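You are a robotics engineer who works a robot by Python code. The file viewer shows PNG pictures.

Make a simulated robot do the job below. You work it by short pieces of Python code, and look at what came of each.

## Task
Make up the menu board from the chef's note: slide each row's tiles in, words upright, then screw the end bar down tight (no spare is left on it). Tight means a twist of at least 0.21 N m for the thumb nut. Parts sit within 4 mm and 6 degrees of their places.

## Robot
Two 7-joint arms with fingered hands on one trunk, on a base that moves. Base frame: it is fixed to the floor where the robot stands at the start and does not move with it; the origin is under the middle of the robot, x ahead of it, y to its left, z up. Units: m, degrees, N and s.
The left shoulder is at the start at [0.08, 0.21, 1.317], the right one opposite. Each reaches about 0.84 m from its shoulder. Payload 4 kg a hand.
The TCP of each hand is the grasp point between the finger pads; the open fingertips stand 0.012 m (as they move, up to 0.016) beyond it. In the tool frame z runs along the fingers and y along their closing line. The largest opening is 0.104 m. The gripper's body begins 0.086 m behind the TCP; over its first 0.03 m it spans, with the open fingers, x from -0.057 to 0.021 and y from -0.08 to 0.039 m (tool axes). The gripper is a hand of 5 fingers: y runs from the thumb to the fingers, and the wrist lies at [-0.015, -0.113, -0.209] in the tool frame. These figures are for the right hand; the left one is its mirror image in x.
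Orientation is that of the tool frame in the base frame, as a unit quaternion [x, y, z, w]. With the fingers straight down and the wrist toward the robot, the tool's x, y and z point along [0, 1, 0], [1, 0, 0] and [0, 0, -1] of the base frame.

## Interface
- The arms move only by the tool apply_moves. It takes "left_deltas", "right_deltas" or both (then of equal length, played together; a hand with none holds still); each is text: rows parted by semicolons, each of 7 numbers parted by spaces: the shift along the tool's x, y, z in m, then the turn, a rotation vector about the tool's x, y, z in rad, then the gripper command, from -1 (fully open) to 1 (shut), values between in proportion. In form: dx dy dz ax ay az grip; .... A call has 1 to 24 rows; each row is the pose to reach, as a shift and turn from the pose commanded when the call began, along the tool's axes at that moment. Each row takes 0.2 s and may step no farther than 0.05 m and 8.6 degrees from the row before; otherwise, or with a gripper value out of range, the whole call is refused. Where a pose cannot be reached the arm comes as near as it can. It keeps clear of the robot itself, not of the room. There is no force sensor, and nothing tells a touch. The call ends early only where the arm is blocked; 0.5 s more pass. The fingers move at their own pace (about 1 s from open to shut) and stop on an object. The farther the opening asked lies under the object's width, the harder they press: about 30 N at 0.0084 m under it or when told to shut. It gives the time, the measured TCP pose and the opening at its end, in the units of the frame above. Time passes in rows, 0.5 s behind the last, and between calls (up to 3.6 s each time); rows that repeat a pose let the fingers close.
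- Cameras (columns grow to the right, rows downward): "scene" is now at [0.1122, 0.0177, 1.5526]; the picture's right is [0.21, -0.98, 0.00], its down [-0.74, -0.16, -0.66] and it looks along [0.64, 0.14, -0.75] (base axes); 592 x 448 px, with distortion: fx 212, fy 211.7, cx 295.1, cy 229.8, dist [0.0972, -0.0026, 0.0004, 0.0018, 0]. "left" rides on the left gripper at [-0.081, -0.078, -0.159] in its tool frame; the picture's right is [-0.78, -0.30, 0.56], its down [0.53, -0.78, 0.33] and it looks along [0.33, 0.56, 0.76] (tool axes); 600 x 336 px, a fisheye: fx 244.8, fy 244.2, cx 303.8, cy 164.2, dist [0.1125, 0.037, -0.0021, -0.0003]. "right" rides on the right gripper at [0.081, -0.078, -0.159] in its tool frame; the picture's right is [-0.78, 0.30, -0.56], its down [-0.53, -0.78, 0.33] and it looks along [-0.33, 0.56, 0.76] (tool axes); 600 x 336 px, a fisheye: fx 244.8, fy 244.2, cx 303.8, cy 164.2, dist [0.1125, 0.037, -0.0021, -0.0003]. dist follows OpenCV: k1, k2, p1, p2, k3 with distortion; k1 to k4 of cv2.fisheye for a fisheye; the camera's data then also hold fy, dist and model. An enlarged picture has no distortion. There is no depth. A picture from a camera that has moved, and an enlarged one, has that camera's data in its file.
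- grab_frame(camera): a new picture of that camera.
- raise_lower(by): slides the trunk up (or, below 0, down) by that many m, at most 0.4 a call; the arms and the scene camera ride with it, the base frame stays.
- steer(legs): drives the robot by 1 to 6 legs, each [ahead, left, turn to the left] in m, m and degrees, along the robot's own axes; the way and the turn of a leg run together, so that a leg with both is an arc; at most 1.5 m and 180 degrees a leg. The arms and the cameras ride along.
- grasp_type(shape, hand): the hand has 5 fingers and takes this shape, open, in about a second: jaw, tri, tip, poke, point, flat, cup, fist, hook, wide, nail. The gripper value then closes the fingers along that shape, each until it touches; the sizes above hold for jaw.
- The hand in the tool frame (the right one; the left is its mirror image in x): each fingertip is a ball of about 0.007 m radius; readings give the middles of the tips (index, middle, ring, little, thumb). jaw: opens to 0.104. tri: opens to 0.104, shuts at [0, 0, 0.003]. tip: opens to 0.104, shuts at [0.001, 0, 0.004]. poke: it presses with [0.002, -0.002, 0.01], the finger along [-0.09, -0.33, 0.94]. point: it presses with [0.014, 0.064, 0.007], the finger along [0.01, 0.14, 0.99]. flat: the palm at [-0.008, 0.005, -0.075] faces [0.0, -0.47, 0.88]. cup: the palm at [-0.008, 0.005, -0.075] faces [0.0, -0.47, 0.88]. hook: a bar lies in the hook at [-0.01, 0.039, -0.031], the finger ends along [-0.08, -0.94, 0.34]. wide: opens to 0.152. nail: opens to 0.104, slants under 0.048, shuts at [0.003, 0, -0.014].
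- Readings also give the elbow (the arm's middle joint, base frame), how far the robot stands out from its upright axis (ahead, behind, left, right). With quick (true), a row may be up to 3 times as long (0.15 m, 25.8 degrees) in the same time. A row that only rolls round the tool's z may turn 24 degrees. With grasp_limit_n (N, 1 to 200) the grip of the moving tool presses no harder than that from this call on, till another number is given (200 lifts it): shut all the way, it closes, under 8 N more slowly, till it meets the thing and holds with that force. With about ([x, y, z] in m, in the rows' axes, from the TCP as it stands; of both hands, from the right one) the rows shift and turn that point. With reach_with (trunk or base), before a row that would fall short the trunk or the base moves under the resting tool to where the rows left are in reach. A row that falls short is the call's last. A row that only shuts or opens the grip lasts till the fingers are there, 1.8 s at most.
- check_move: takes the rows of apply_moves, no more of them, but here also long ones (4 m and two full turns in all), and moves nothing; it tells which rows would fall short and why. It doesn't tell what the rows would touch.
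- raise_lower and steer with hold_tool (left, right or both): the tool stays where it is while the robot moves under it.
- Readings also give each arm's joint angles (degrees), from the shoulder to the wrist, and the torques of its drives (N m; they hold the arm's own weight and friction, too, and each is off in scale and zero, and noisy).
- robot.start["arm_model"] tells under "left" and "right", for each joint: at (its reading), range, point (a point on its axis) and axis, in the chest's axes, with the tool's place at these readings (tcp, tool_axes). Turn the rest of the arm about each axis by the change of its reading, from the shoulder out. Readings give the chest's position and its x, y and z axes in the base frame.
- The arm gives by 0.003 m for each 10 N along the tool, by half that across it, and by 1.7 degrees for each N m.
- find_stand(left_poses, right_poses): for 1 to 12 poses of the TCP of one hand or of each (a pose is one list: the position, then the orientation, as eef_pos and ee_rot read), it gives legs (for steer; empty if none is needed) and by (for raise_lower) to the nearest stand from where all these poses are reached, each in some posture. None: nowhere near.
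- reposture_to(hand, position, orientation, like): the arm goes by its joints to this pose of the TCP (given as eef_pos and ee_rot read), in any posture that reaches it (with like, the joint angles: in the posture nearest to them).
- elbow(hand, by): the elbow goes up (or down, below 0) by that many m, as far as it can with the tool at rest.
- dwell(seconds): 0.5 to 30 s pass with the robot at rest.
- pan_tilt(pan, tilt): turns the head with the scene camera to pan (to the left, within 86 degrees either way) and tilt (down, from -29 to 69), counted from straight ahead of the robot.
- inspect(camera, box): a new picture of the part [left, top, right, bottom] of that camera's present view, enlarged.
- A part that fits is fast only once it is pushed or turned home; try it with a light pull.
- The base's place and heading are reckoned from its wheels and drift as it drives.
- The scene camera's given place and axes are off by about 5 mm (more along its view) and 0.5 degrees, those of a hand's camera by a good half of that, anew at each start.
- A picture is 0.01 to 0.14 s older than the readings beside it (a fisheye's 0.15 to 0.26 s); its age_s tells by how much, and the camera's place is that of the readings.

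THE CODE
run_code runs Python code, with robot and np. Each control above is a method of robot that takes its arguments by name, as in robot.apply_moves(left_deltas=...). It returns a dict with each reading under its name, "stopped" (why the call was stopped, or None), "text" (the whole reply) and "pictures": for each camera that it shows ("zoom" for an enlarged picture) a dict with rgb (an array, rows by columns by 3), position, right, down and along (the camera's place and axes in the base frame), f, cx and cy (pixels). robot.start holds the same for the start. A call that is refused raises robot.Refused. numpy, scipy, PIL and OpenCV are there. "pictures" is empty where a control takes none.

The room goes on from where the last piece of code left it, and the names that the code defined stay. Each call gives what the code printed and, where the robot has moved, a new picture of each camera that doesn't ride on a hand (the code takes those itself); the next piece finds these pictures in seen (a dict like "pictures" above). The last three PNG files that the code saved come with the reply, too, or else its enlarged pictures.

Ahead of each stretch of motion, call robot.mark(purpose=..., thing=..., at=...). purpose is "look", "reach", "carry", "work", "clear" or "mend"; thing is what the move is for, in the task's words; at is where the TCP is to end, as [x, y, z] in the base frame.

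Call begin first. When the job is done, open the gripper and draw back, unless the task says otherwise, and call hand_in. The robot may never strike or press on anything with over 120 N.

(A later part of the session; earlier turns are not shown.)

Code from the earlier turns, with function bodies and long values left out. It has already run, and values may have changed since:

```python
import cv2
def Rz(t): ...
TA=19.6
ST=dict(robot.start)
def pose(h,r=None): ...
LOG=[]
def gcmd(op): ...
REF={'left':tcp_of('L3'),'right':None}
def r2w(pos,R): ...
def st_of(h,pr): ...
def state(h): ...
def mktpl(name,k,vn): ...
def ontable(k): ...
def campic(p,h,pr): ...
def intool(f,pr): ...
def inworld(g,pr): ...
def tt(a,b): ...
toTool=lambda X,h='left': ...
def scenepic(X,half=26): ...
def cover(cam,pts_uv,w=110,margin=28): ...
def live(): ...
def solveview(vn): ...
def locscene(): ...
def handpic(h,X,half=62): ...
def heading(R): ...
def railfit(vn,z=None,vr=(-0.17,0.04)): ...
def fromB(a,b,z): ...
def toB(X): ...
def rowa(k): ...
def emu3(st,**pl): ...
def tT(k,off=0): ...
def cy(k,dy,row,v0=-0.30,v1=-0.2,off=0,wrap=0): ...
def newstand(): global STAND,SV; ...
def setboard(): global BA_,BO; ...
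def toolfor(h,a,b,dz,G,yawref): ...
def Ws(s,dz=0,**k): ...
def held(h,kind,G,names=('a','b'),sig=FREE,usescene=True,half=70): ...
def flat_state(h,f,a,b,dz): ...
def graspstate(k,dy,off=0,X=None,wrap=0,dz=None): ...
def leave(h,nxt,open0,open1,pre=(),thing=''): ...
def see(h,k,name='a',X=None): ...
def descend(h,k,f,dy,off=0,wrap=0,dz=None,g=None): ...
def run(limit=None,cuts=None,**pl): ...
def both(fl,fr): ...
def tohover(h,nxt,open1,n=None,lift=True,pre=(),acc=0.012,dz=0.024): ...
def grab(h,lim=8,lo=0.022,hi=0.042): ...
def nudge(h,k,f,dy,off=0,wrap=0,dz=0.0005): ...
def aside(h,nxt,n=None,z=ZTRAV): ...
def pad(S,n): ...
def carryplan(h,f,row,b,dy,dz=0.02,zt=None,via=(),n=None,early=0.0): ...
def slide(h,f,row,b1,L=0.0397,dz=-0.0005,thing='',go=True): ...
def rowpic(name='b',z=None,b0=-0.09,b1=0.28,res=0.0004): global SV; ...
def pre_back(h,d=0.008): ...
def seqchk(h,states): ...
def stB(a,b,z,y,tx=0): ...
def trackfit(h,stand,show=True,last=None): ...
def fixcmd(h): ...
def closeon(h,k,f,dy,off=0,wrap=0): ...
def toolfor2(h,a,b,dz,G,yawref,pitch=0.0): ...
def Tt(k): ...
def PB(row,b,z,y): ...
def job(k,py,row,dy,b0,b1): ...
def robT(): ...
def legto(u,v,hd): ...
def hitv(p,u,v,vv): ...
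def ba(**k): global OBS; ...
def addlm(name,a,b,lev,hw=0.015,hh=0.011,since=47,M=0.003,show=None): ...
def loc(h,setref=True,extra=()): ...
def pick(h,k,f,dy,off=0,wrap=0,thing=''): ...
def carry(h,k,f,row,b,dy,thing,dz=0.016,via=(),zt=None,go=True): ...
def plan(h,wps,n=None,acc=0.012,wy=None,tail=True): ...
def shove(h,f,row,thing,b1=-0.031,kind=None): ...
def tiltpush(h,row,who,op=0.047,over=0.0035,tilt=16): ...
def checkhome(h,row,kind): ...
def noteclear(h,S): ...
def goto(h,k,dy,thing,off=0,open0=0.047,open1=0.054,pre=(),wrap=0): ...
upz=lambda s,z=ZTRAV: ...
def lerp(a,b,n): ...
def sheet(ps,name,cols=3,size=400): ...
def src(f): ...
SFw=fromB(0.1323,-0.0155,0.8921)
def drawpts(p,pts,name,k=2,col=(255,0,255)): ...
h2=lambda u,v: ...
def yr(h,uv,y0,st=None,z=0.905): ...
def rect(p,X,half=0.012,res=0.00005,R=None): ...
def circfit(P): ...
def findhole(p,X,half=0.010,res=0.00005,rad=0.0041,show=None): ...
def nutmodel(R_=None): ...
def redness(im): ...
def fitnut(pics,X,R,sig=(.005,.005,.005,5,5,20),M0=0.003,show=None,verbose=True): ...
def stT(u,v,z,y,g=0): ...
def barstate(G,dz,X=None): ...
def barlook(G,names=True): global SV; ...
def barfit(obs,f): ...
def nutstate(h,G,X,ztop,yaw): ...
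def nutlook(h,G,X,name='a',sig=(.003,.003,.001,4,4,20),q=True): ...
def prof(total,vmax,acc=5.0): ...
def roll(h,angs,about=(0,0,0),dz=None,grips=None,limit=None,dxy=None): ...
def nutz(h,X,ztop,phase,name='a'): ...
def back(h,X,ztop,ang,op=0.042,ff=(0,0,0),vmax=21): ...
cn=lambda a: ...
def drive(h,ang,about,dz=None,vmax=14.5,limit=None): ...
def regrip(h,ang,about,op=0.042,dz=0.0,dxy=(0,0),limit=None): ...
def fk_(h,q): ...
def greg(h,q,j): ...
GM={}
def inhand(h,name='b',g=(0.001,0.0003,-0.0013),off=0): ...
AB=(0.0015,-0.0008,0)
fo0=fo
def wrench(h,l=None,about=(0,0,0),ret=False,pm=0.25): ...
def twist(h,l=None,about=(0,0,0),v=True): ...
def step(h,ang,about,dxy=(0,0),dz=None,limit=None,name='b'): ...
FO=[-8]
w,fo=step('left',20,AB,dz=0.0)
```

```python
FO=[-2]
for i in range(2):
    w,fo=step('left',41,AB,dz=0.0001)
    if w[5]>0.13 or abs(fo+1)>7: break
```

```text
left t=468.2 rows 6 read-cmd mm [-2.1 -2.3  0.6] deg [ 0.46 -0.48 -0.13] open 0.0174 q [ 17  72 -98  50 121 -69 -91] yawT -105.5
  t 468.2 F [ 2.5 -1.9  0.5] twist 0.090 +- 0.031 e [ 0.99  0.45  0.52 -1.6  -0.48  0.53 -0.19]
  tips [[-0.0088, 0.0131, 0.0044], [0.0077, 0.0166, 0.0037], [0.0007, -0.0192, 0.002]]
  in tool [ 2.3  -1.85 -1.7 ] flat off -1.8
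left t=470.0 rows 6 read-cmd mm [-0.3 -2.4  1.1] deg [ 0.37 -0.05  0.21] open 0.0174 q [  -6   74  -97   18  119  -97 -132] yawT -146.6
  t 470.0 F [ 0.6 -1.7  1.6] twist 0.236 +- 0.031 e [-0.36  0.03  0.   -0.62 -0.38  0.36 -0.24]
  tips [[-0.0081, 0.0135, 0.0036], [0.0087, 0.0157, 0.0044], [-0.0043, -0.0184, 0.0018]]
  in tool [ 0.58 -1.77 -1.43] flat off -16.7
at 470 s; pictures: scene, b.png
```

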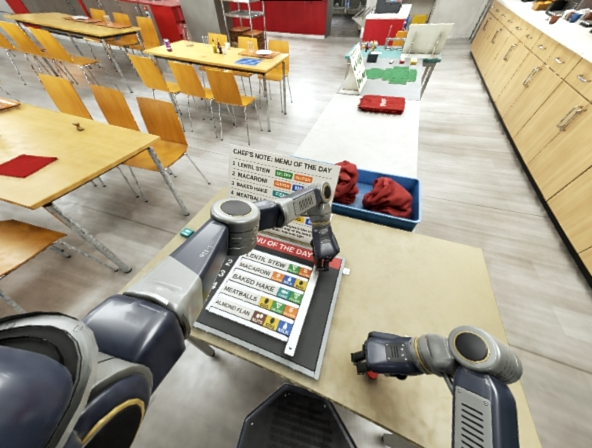

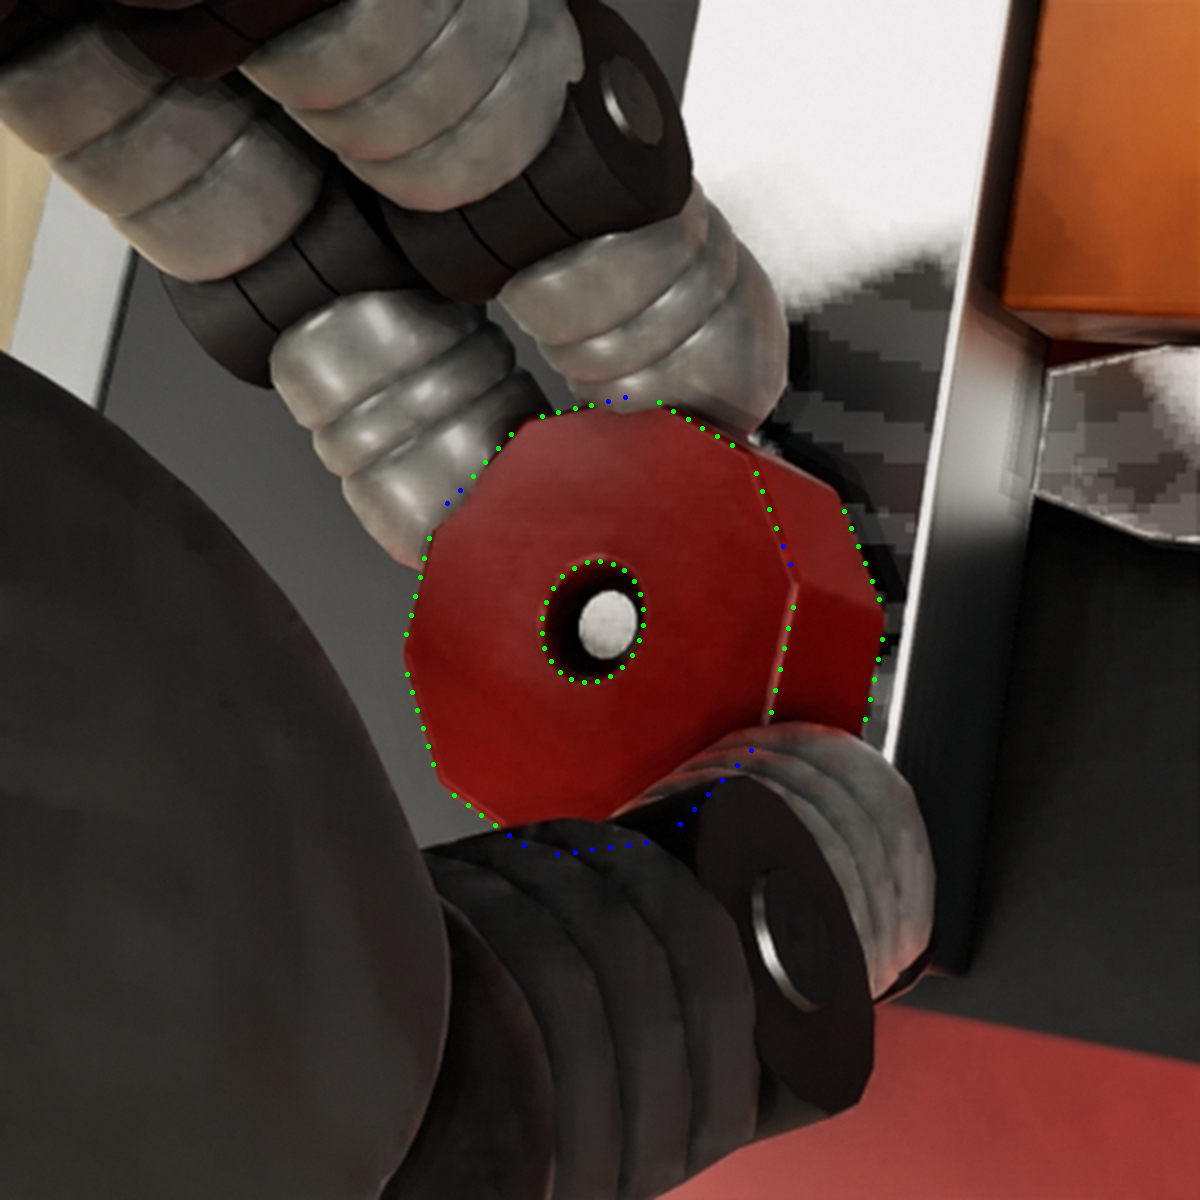

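```python
regrip('left',59,AB,dz=-0.0003,dxy=(0,-0.0005),limit=28)
zt,phs=nutz('left',SFw,0.8941,(state('left')[3]-TA-18-6)%36); twist('left',about=AB); print(np.array(ST['left_fingertips'])[[0,1,4]].tolist())
```

```text
left t=473.6 rows 10 read-cmd mm [-0.8 -2.4  1. ] deg [-0.46 -0.05 -0.17] open 0.0225 q [  23   72 -101   61  116  -55  -72] yawT -88.5
L188 7 matches
L188 n 7 med 0.07 seen-ref mm [-0.  -2.5  0.6] deg [-0.45 -0.03 -0.18] T [ 0.8414 -0.2044  0.8939]
nut n 100 med mm 0.071 T [ 0.8425 -0.2025  0.8943] tilt [0.  0.1] phase T 31.3
  top 0.8943 gap to bar mm 0.03 in tool [ 1.1  -1.8  -0.43] flat off deg 6.3 torq [1.07, 11.05, 5.37, 1.27, 0.35, 0.14, -0.08]
  t 473.6 F [ 0.2 -1.8  0. ] twist -0.005 +- 0.032 e [ 1.44 -0.08 -0.48 -0.86 -0.31 -0.07 -0.03]
[[-0.009, 0.0136, 0.0038], [0.009, 0.016, 0.0038], [-0.0011, -0.0206, 0.0014]]
at 474 s; pictures: scene, a.png
```

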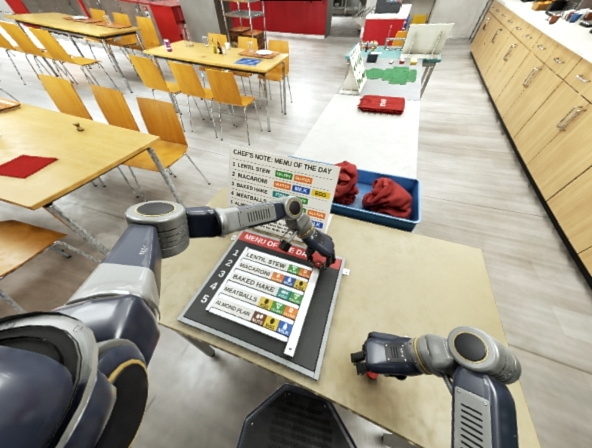

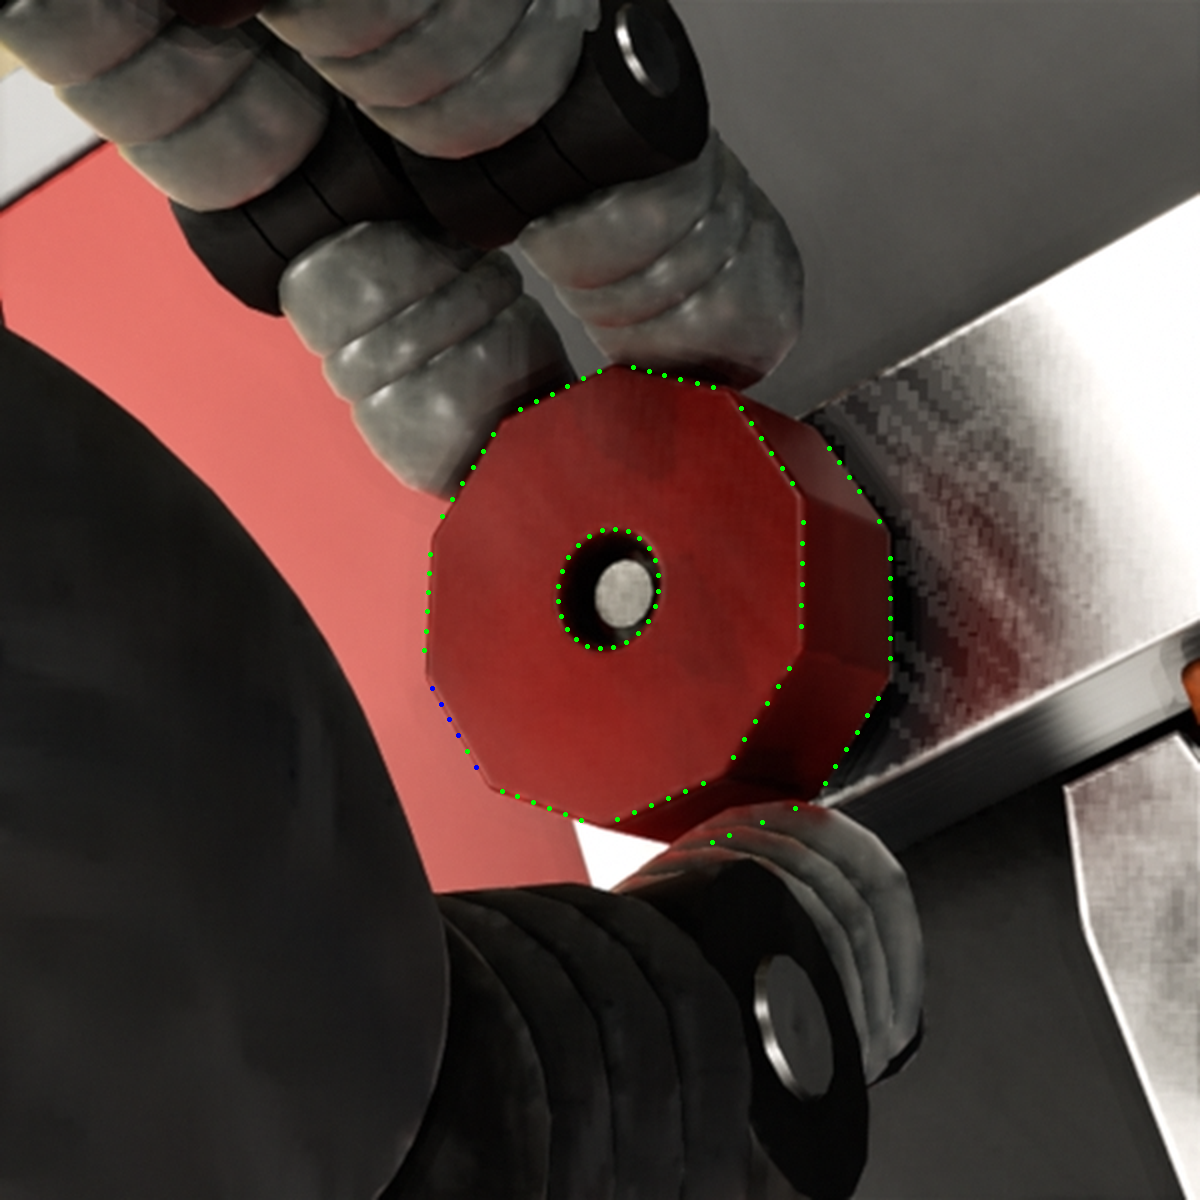

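```python
AB=(0.001,-0.0012,0); FO=[-12]
def tstep(h,ang,about,**k):
    w,fo=step(h,ang,about,dz=0.0,**k); y=st_of(h,r2w(*pose(h)))[3]; print('  nut phase %.1f'%((y-TA-18-fo)%36)); return w,fo
w,fo=tstep('left',28,AB)
```

```text
left t=475.1 rows 5 read-cmd mm [-0.4  0.1  0.1] deg [ 0.93 -0.01  0.06] open 0.0166 q [  12   73  -97   43  121  -76 -100] yawT -115.5
  t 475.1 F [-2.1 -2.1 -1.1] twist 0.149 +- 0.031 e [ 1.32  0.57 -1.08  0.02 -0.43 -0.55 -0.06]
  tips [[-0.0095, 0.0118, 0.0035], [0.0114, 0.0119, 0.003], [-0.0069, -0.0168, 0.0023]]
  in tool [-0.42 -2.16 -2.09] flat off 16.7
  nut phase 29.8
at 475 s; pictures: scene, b.png
```

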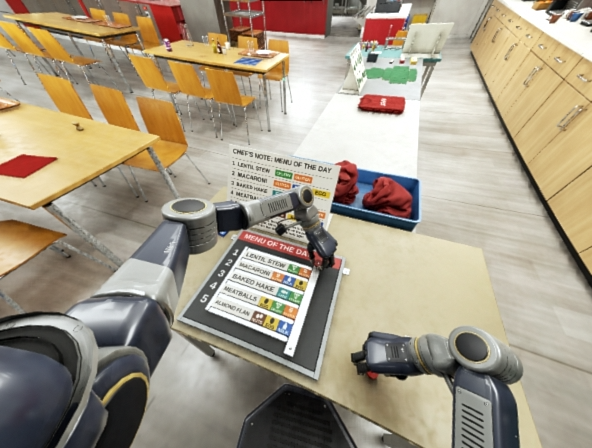

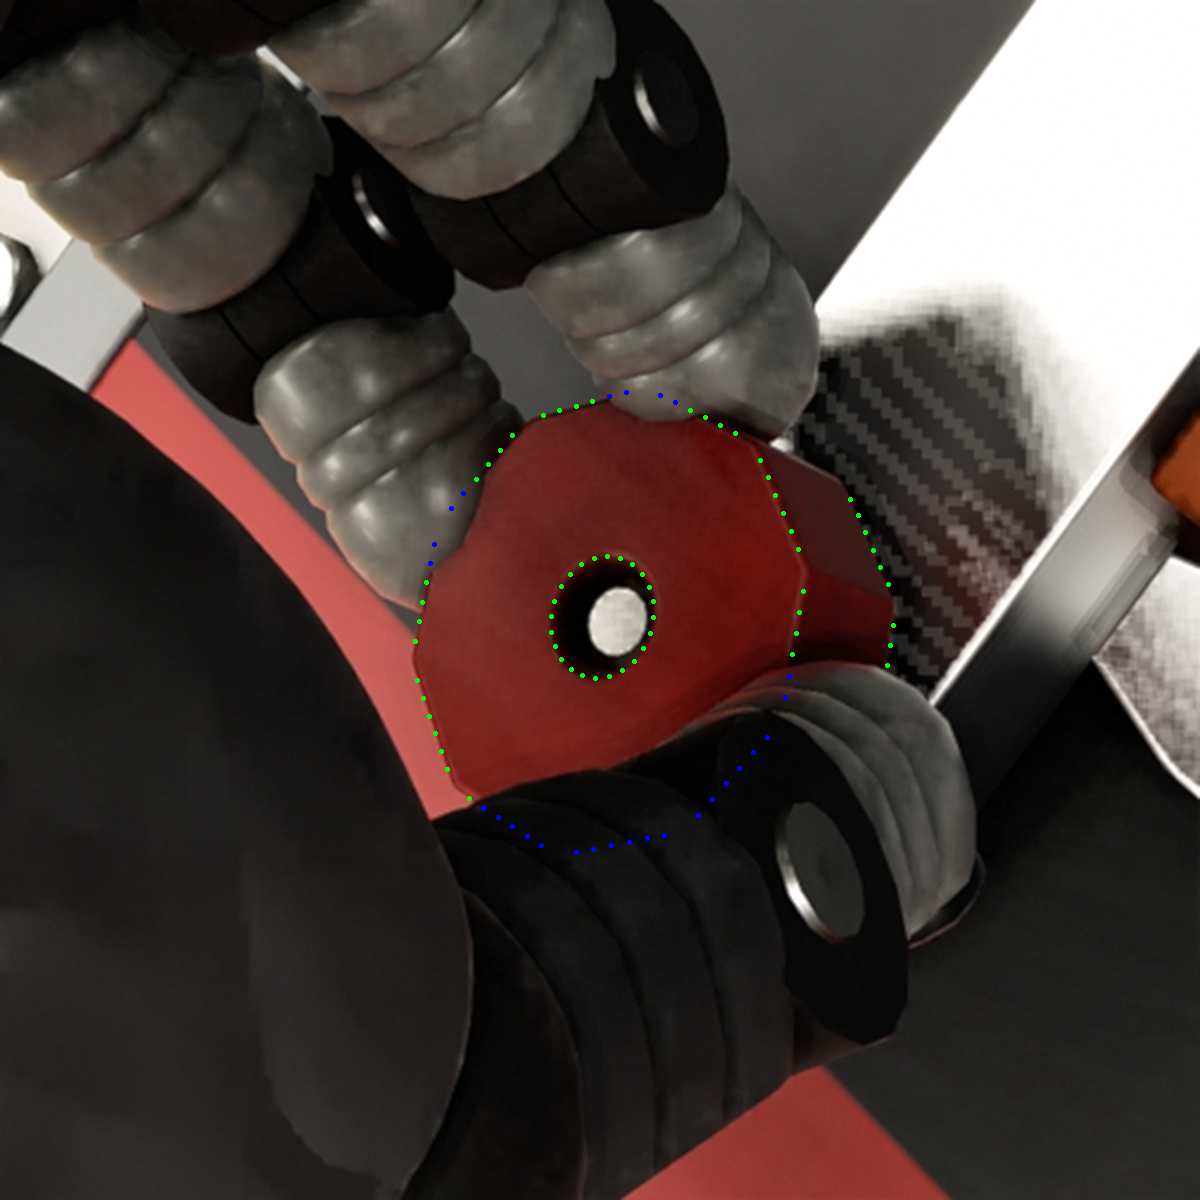

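```python
def look(h,about=(0,-0.0015,0.0035),off=0):
    w=twist(h,about=about); print('  tips',np.array(ST[h+'_fingertips'])[[0,1,4]].tolist()); fo=inhand(h,'b',g=(about[0],about[1],-0.0015),off=off)
    y=st_of(h,r2w(*pose(h)))[3]; print('  nut phase %.1f'%((y-TA-18-fo)%36)); return w,fo
for l in LOG[-6:]: twist('left',l,(0.0005,-0.0018,0.0035))
k=np.array([0.2,0.5,0.8,0.96,1.0])
roll('left',-10*k,about=(0,0.010,0),dxy=np.outer(k,(-0.0025,0)))
w,fo=look('left',off=-10)
```

```text
t 465.4 F [ 1.6 -3.5 -3. ] twist 0.104 +- 0.043 e [ 1.79  1.94 -1.91 -1.9  -0.12 -0.44 -0.17]
  t 466.8 F [ 3.1 -2.9  1.3] twist -0.002 +- 0.037 e [ 2.57  0.43 -1.07 -2.92 -0.7  -0.15 -0.17]
  t 468.2 F [ 2.5 -1.9  0.5] twist 0.081 +- 0.031 e [ 0.99  0.45  0.52 -1.6  -0.48  0.53 -0.19]
  t 470.0 F [ 0.5 -1.7  1.6] twist 0.232 +- 0.031 e [-0.36  0.03  0.   -0.62 -0.38  0.36 -0.24]
  t 473.6 F [ 0.2 -1.8  0. ] twist -0.007 +- 0.032 e [ 1.44 -0.08 -0.48 -0.86 -0.31 -0.07 -0.03]
  t 475.1 F [-2.1 -2.1 -1.1] twist 0.154 +- 0.031 e [ 1.32  0.57 -1.08  0.02 -0.43 -0.55 -0.06]
left t=476.4 rows 5 read-cmd mm [ 0.4 -1.2  0.2] deg [ 0.67 -0.07  0.5 ] open 0.016 q [ 18  73 -99  52 120 -68 -90] yawT -105.8
  t 476.4 F [-1.6 -2.4 -0.6] twist 0.142 +- 0.031 e [ 1.28  0.55 -1.12 -0.04 -0.44 -0.49 -0.08]
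  tips [[-0.0083, 0.0092, 0.0029], [0.0098, 0.0147, 0.0048], [0.0001, -0.0188, 0.0024]]
  in tool [ 0.95  0.99 -1.98] flat off -16.4
  nut phase 0.6
at 476 s; pictures: scene, b.png
```

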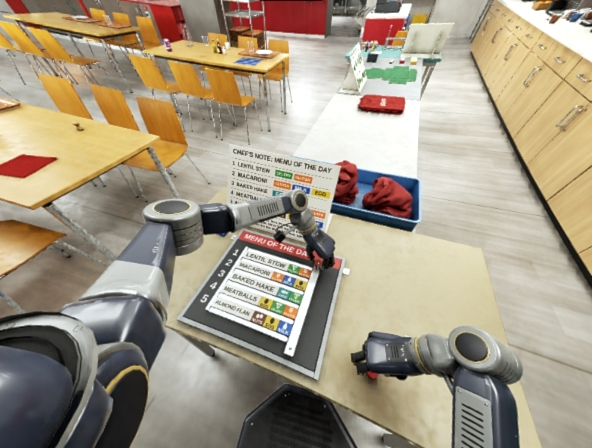

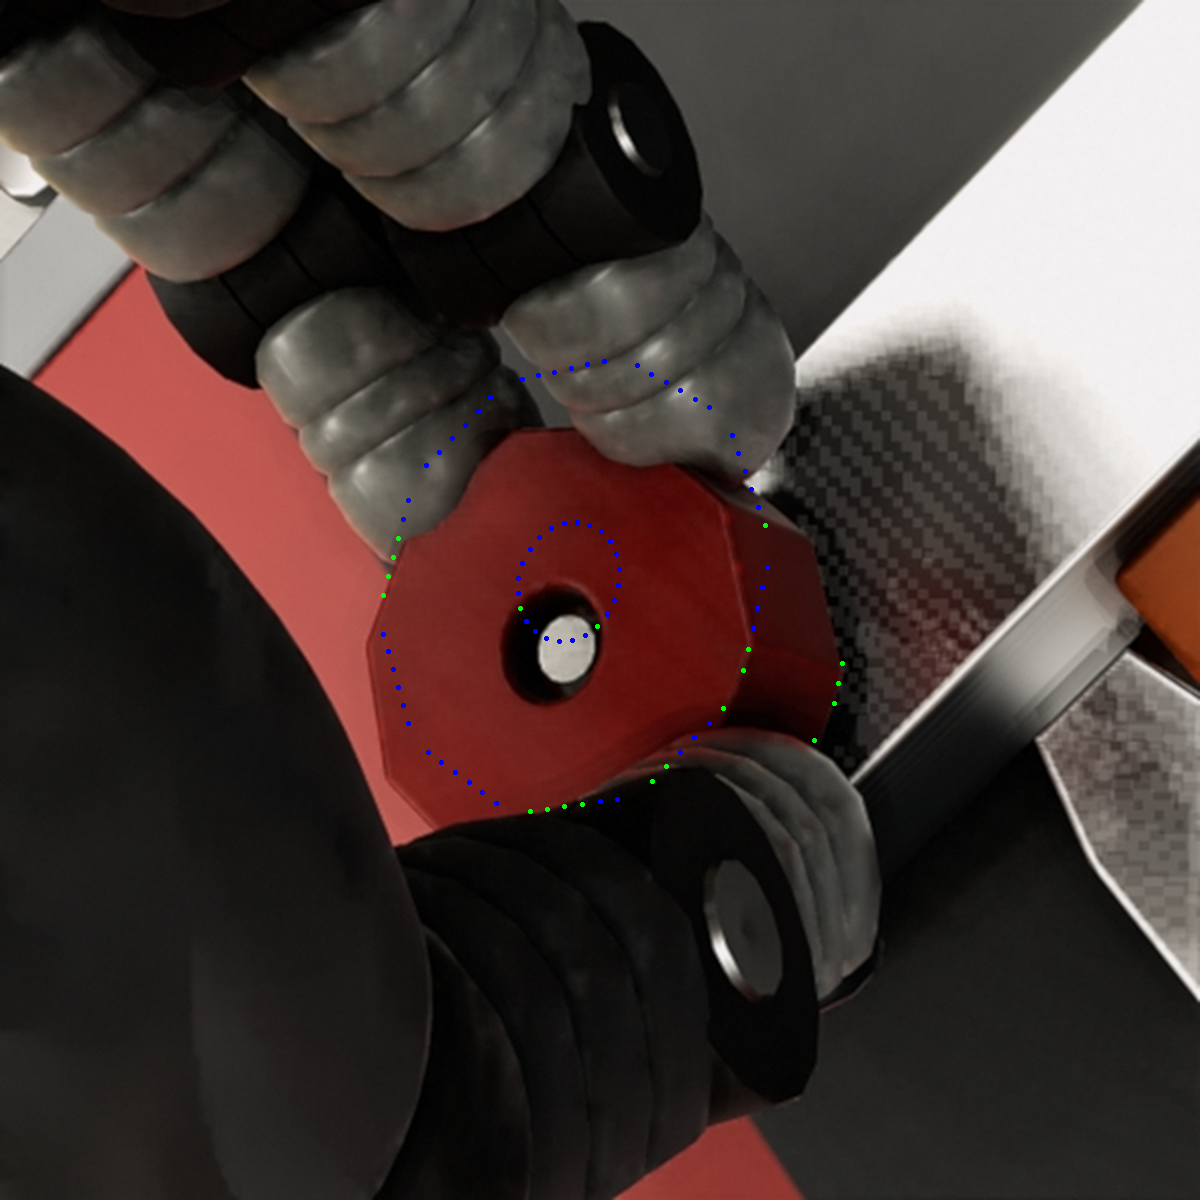

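```python
def inhand(h,name='b',g=(0.001,-0.001,-0.0015),off=0):
    ph=handpic(h,REF[h][0],45); rd=redness(ph['rgb']); best=None
    # the bore first: a dark or bright disc inside the red top
    c0=REF[h][0]+REF[h][1]@np.array([0.001,-0.001,g[2]]); im,W=rect(ph,c0,0.011,0.0001,R=np.eye(3)); G=cv2.GaussianBlur(im.astype(np.float32),(0,0),1.5); red=G[...,0]-np.maximum(G[...,1],G[...,2])
    yy,xx=np.mgrid[-48:49,-48:49]; rr=np.hypot(xx,yy); a=(rr>38)&(rr<47); b=(rr<32)&(rr>22); sc=cv2.filter2D(red,-1,(a/a.sum()-b/b.sum()).astype(np.float32)); sc[:50]=sc[-50:]=-99; sc[:,:50]=sc[:,-50:]=-99
    X=W[np.unravel_index(sc.argmax(),sc.shape)]; res=[]
    import io,contextlib
    for o in (-12,0,12):
        buf=io.StringIO()
        with contextlib.redirect_stdout(buf): n=fitnut([ph],X,Rz(np.radians(state(h)[3]-18-o)),sig=(.001,.001,.001,.7,.7,20),M0=0.0015)
        t=buf.getvalue().split(); res.append((int(t[2])-100*float(t[5]),n))
    n=max(res,key=lambda r:r[0])[1]; n=fitnut([ph],*n,sig=(.001,.001,.001,.7,.7,20),M0=0.001,show=name,verbose=False)
    fo=(state(h)[3]-np.degrees(np.arctan2(n[1][1,0],n[1][0,0])))%36-18; print('  in tool',(intool(n,REF[h])[0]*1e3).round(2),'flat off %.1f'%fo); return fo
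w,fo=look('left')
```

```text
t 476.4 F [-1.6 -2.4 -0.6] twist 0.142 +- 0.031 e [ 1.28  0.55 -1.12 -0.04 -0.44 -0.49 -0.08]
  tips [[-0.0083, 0.0092, 0.0029], [0.0098, 0.0147, 0.0048], [0.0001, -0.0188, 0.0024]]
  in tool [ 3.49 -1.86 -1.85] flat off -8.5
  nut phase 28.7
at 476 s; pictures: b.png
```

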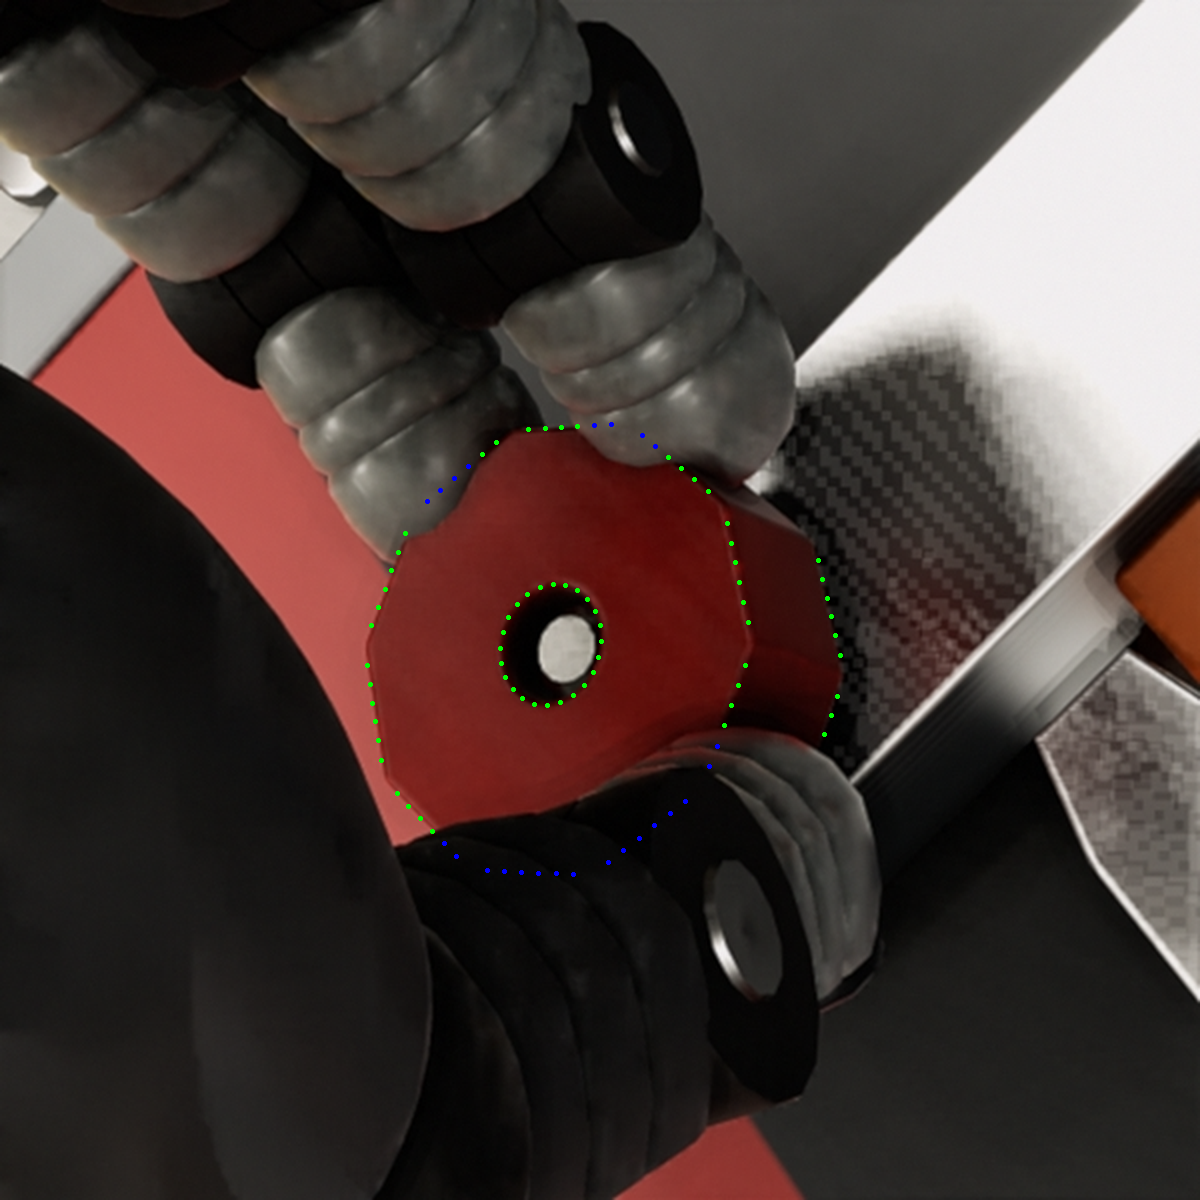

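```python
roll('left',[7,16,22,24],about=(0.0033,-0.0018,0),limit=20)
w,fo=look('left',about=(0.002,-0.0018,0.0035))
```

```text
left t=477.6 rows 4 read-cmd mm [-1.8  1.9 -0.4] deg [ 0.62 -0.18 -0.01] open 0.0166 q [   6   73  -97   34  121  -86 -114] yawT -129.8
  t 477.6 F [ 4.7 -1.2  0.3] twist 0.080 +- 0.031 e [-0.77  1.52  1.19  0.27  0.14  1.09 -0.26]
  tips [[-0.008, 0.0073, 0.0026], [0.0083, 0.0161, 0.0043], [0.0018, -0.0169, 0.002]]
  in tool [ 8.27 -1.87 -2.18] flat off 16.6
  nut phase 15.6
at 478 s; pictures: scene, b.png
```

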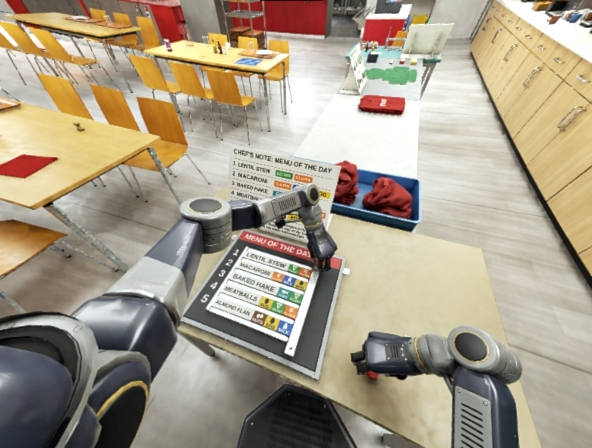

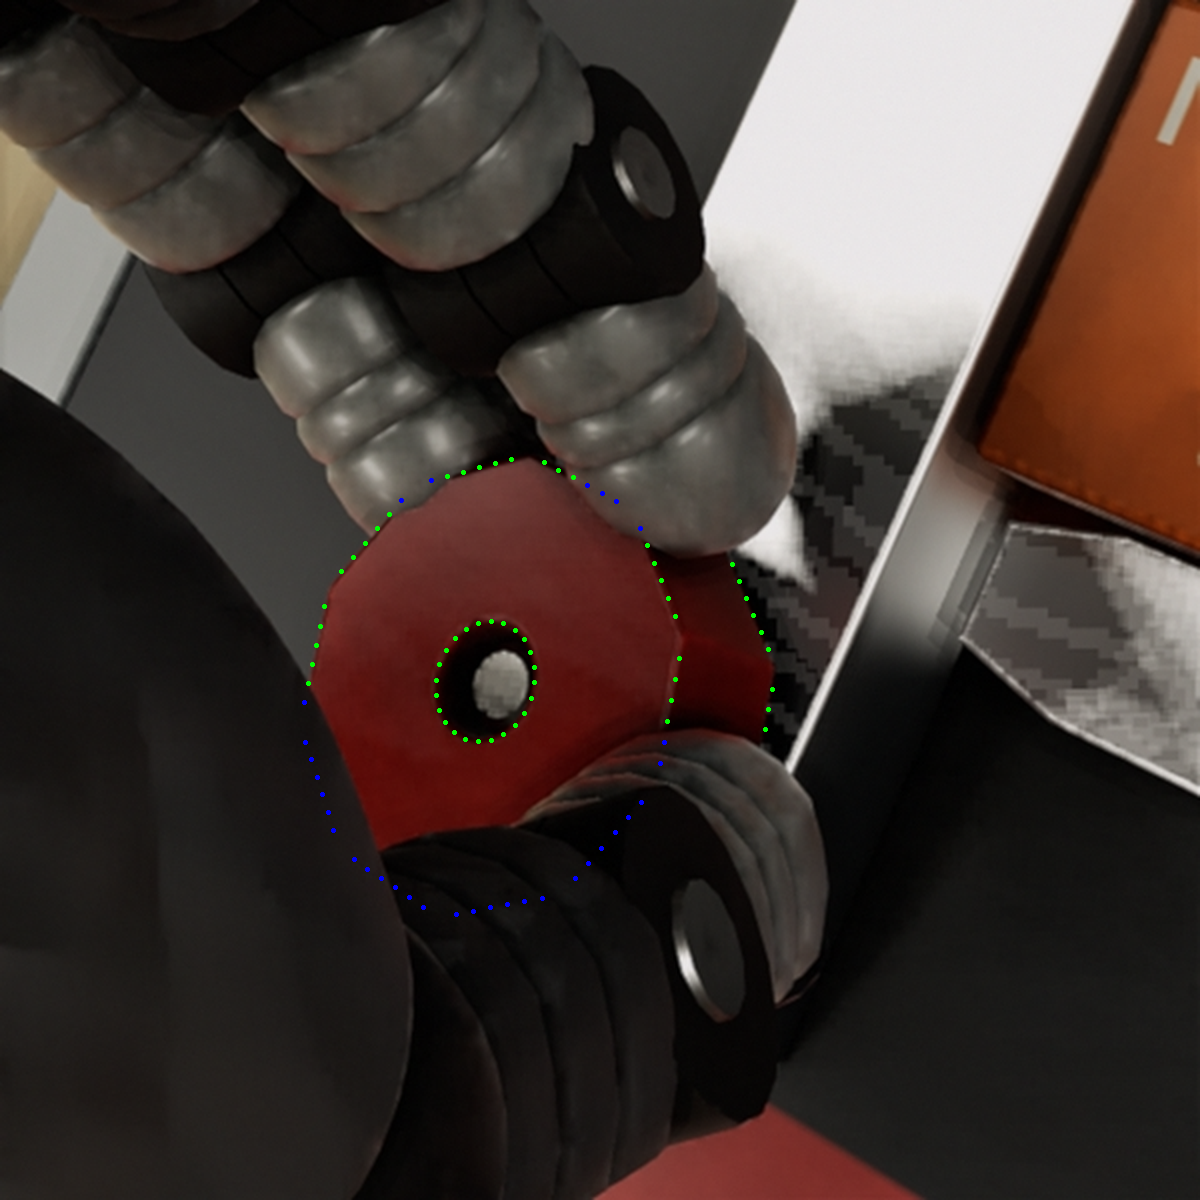

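```python
c=intool((np.r_[SFw[:2],0.8943],np.eye(3)),REF['left'])[0]; print(c*1e3, intool((np.r_[SFw[:2],0.8943],np.eye(3)),r2w(*pose('left')))[0]*1e3)
ang=59.4; want=Rz(np.radians(-ang))@np.array([0.0008,-0.0006,0]); d=c[:2]-want[:2]
B=-prof(ang,16,5.0); A=np.r_[0,B,B[-1]]; k=np.minimum(1,np.arange(len(A))/3.0)
roll('left',A,dxy=np.outer(k,d),dz=k*(c[2]+0.0012),grips=[gcmd(0.044)]*(len(A)-2)+[gcmd(0.038)]*2)
zt,phs=nutz('left',SFw,0.8943,15.6)
```

```text
[ 5.6364 -1.784  -0.3998] [ 7.9555 -0.5691 -0.7776]
Traceback (most recent call last):
  File "code239", line 4, in <module>
    roll('left',A,dxy=np.outer(k,d),dz=k*(c[2]+0.0012),grips=[gcmd(0.044)]*(len(A)-2)+[gcmd(0.038)]*2)
    ~~~~^^^^^^^^^^^^^^^^^^^^^^^^^^^^^^^^^^^^^^^^^^^^^^^^^^^^^^^^^^^^^^^^^^^^^^^^^^^^^^^^^^^^^^^^^^^^^^
  File "code219", line 13, in roll
    r=upd(robot.apply_moves(**kw)); p,R=REF[h]; Rr=Rz(np.radians(angs[-1])); ab=np.array(about,float); old=REF[h]
          ~~~~~~~~~~~~~~~~~^^^^^^
Refused: row 4 steps farther than a row can; nothing moved
at 478 s; pictures: scene
```

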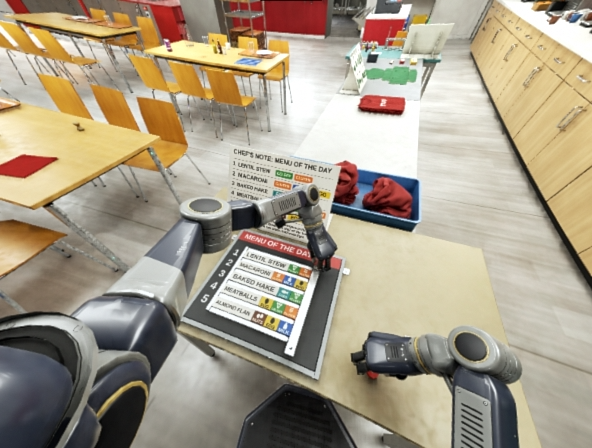

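```python
A=-np.array([0,4,12,26,41,52,57.5,59.2,59.4]); k=np.array([0,.5,1,1,1,1,1,1,1])
roll('left',A,dxy=np.outer(k,d),dz=k*(c[2]+0.0012),grips=[gcmd(0.044)]*(len(A)-2)+[gcmd(0.038)]*2)
zt,phs=nutz('left',SFw,0.8943,15.6)
```

```text
left t=481.3 rows 9 read-cmd mm [ 1.1  0.5 -0.6] deg [ 0.15 -0.04  0.2 ] open 0.0373 q [  27   76 -108   71  110  -40  -49] yawT -70.9
L189 4 matches
L189 n 4 med 0.07 seen-ref mm [-0.6  1.6 -0.6] deg [0.1  0.   0.07] T [ 0.842  -0.2018  0.8925]
nut n 97 med mm 0.041 T [ 0.8425 -0.2025  0.8943] tilt [0.  0.2] phase T 16.7
  top 0.8943 gap to bar mm 0.02 in tool [ 0.29  0.79 -1.78] flat off deg 2.4 torq [-0.66, 10.23, 6.41, 1.36, 0.37, 0.5, -0.03]
at 481 s; pictures: scene, a.png
```

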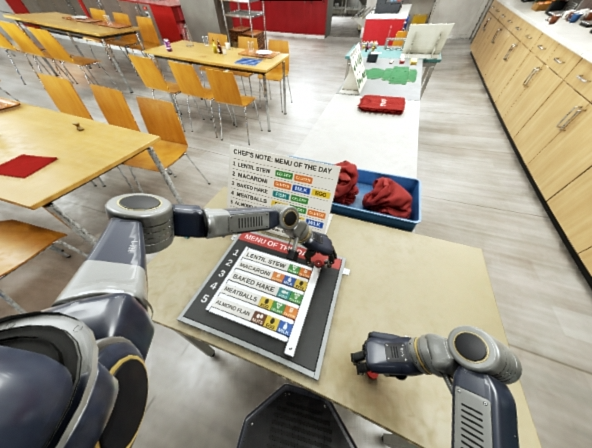

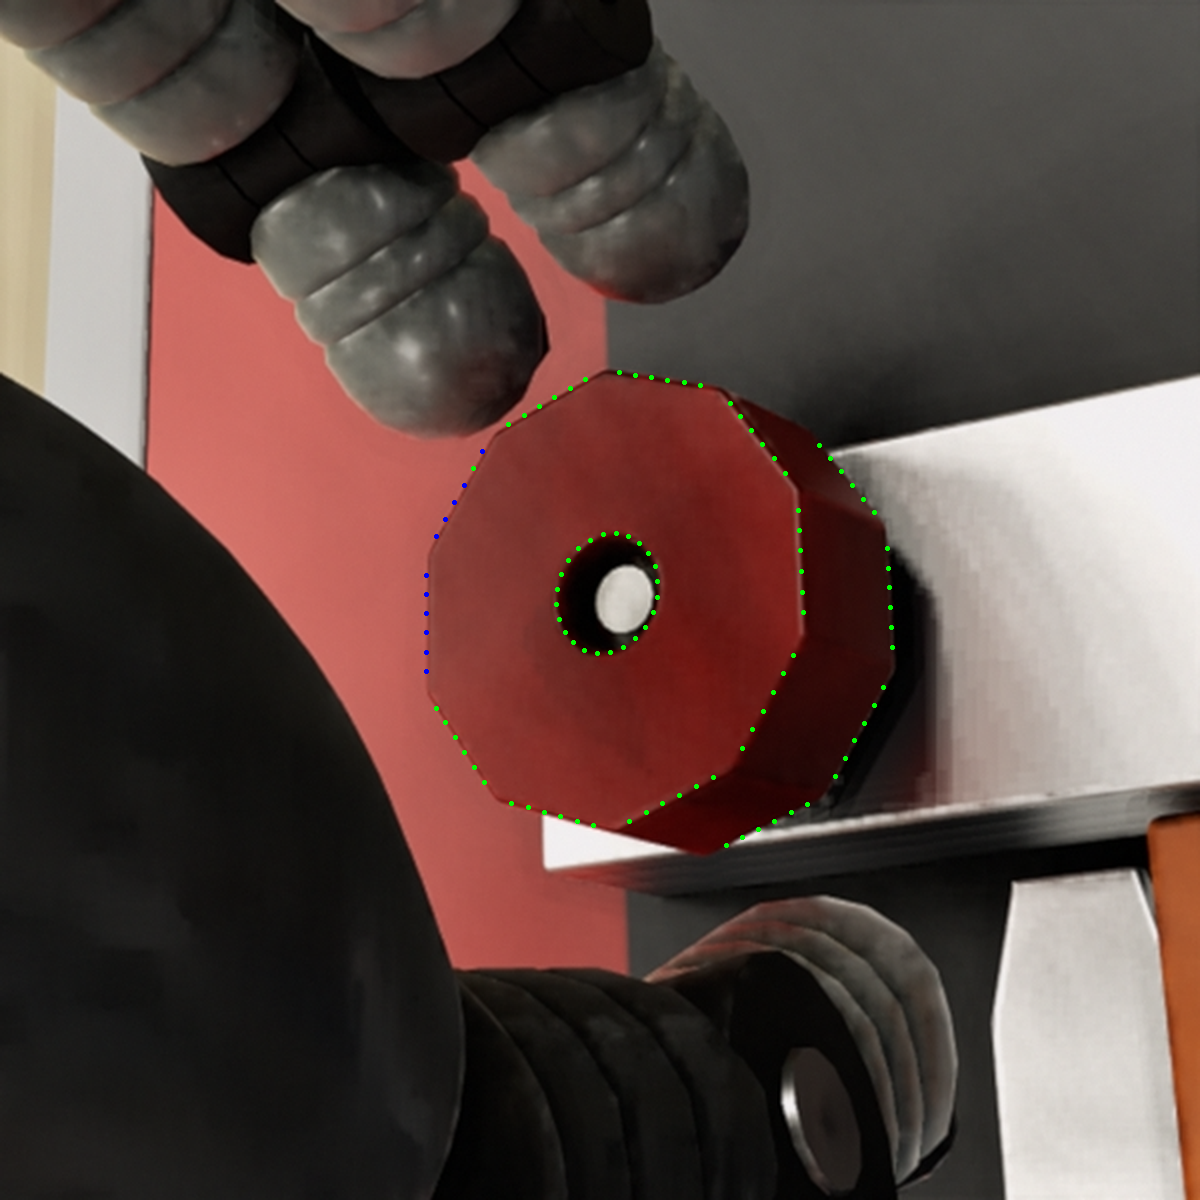

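```python
roll('left',[0]*5,grips=[1.0]*5,limit=17); w,fo=look('left',about=(0.0005,0,0.0035))
roll('left',[4,10,14.5,16],about=(0.0005,0,0)); w,fo=look('left',about=(0.0005,0,0.0035))
```

```text
left t=483.5 rows 5 read-cmd mm [ 1.7 -1.2 -0. ] deg [ 0.16 -0.    0.01] open 0.0183 q [  27   75 -108   71  110  -40  -49] yawT -70.8
  t 483.5 F [ 1.  -0.1  0.8] twist -0.023 +- 0.035 e [ 0.23  0.28 -0.12 -0.53 -0.19  0.12 -0.03]
  tips [[-0.0088, 0.0149, 0.0038], [0.0091, 0.0161, 0.004], [-0.0008, -0.019, 0.0032]]
  in tool [-0.11 -0.89 -3.39] flat off 2.5
  nut phase 16.7
left t=484.6 rows 4 read-cmd mm [ 2.1 -0.9  0.1] deg [ 0.47 -0.2   0.14] open 0.0179 q [  24   73 -102   62  116  -53  -70] yawT -86.5
  t 484.6 F [-2.   1.4  0.8] twist 0.126 +- 0.033 e [-1.39 -0.8  -0.59  0.96  0.29 -0.42 -0.02]
  tips [[-0.0088, 0.0149, 0.0038], [0.0088, 0.0149, 0.004], [-0.0045, -0.0194, 0.0033]]
  in tool [-0.47 -0.89 -3.18] flat off -11.3
  nut phase 14.8
at 485 s; pictures: scene, b.png
```

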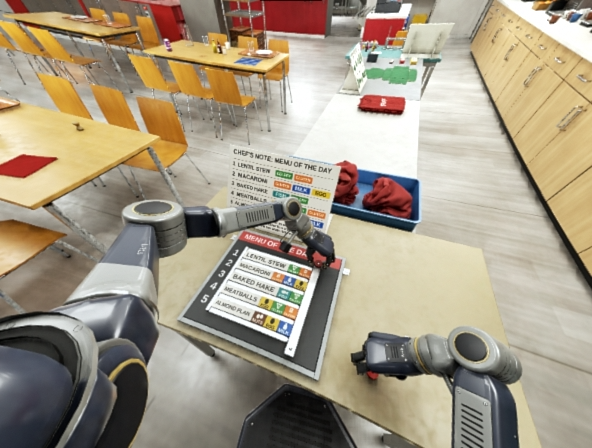

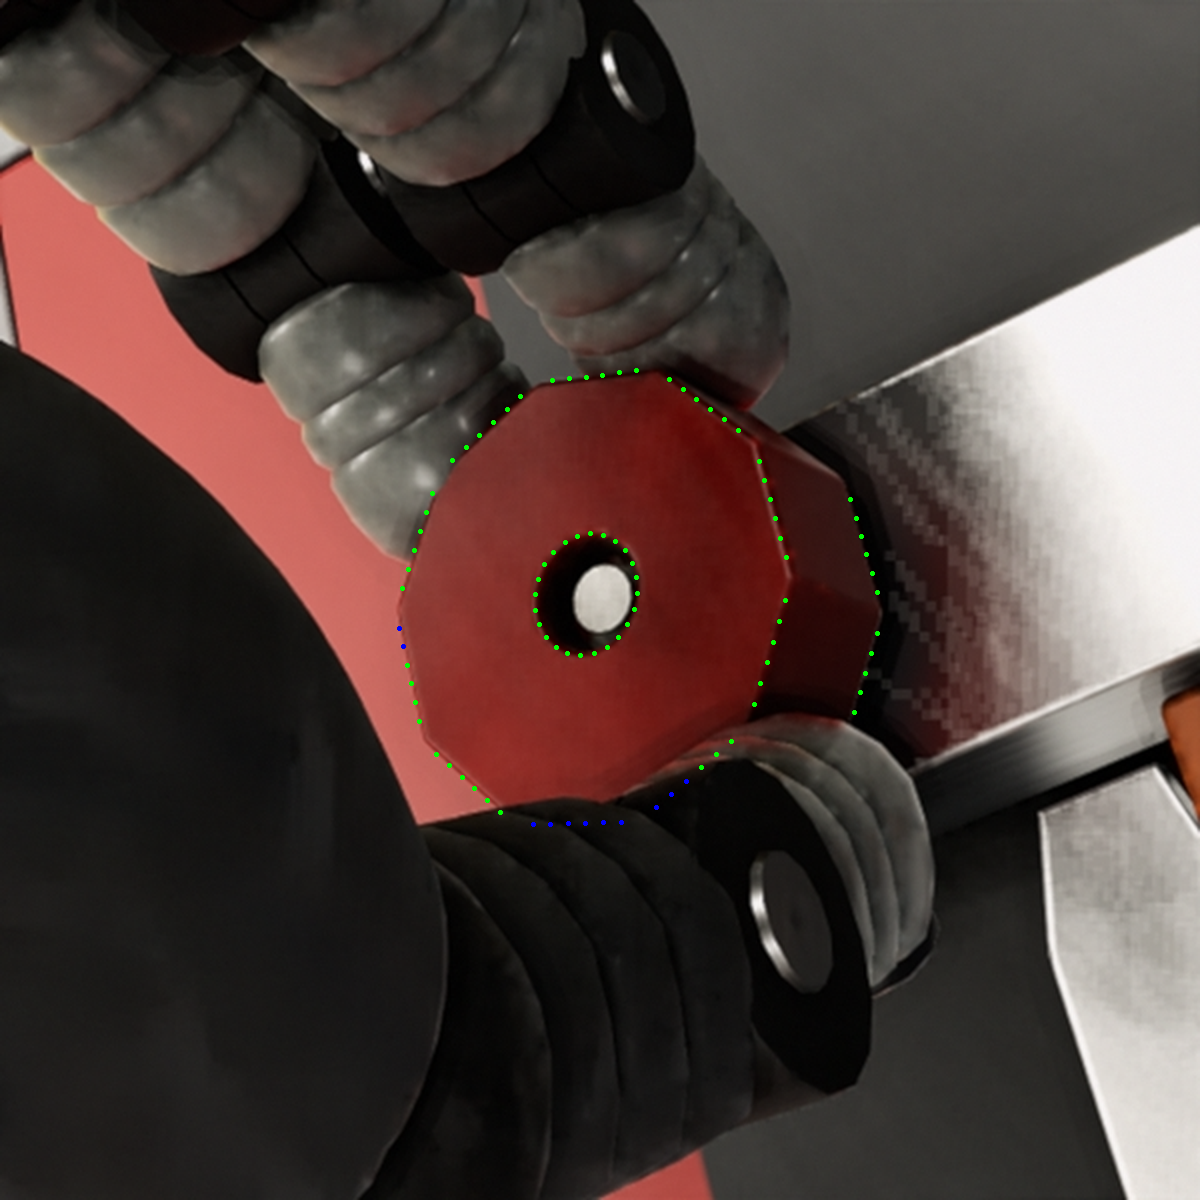

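```python
roll('left',[3.5,8,10.5,11],about=(0.0,-0.0003,0)); w,fo=look('left',about=(0.0,-0.0005,0.0035))
```

```text
left t=485.6 rows 4 read-cmd mm [ 2.2 -1.1 -1.1] deg [ 0.8  -0.28  0.29] open 0.0174 q [ 20  72 -99  55 118 -62 -82] yawT -97.2
  t 485.6 F [-2.9  1.2 -0.4] twist 0.221 +- 0.032 e [-1.35 -0.85 -0.23  1.2   0.34 -0.77 -0.05]
  tips [[-0.0087, 0.0157, 0.0039], [0.0087, 0.0136, 0.0023], [-0.0039, -0.0175, 0.0026]]
  in tool [-1.92 -0.85 -3.32] flat off 12.8
  nut phase 16.0
at 486 s; pictures: scene, b.png
```

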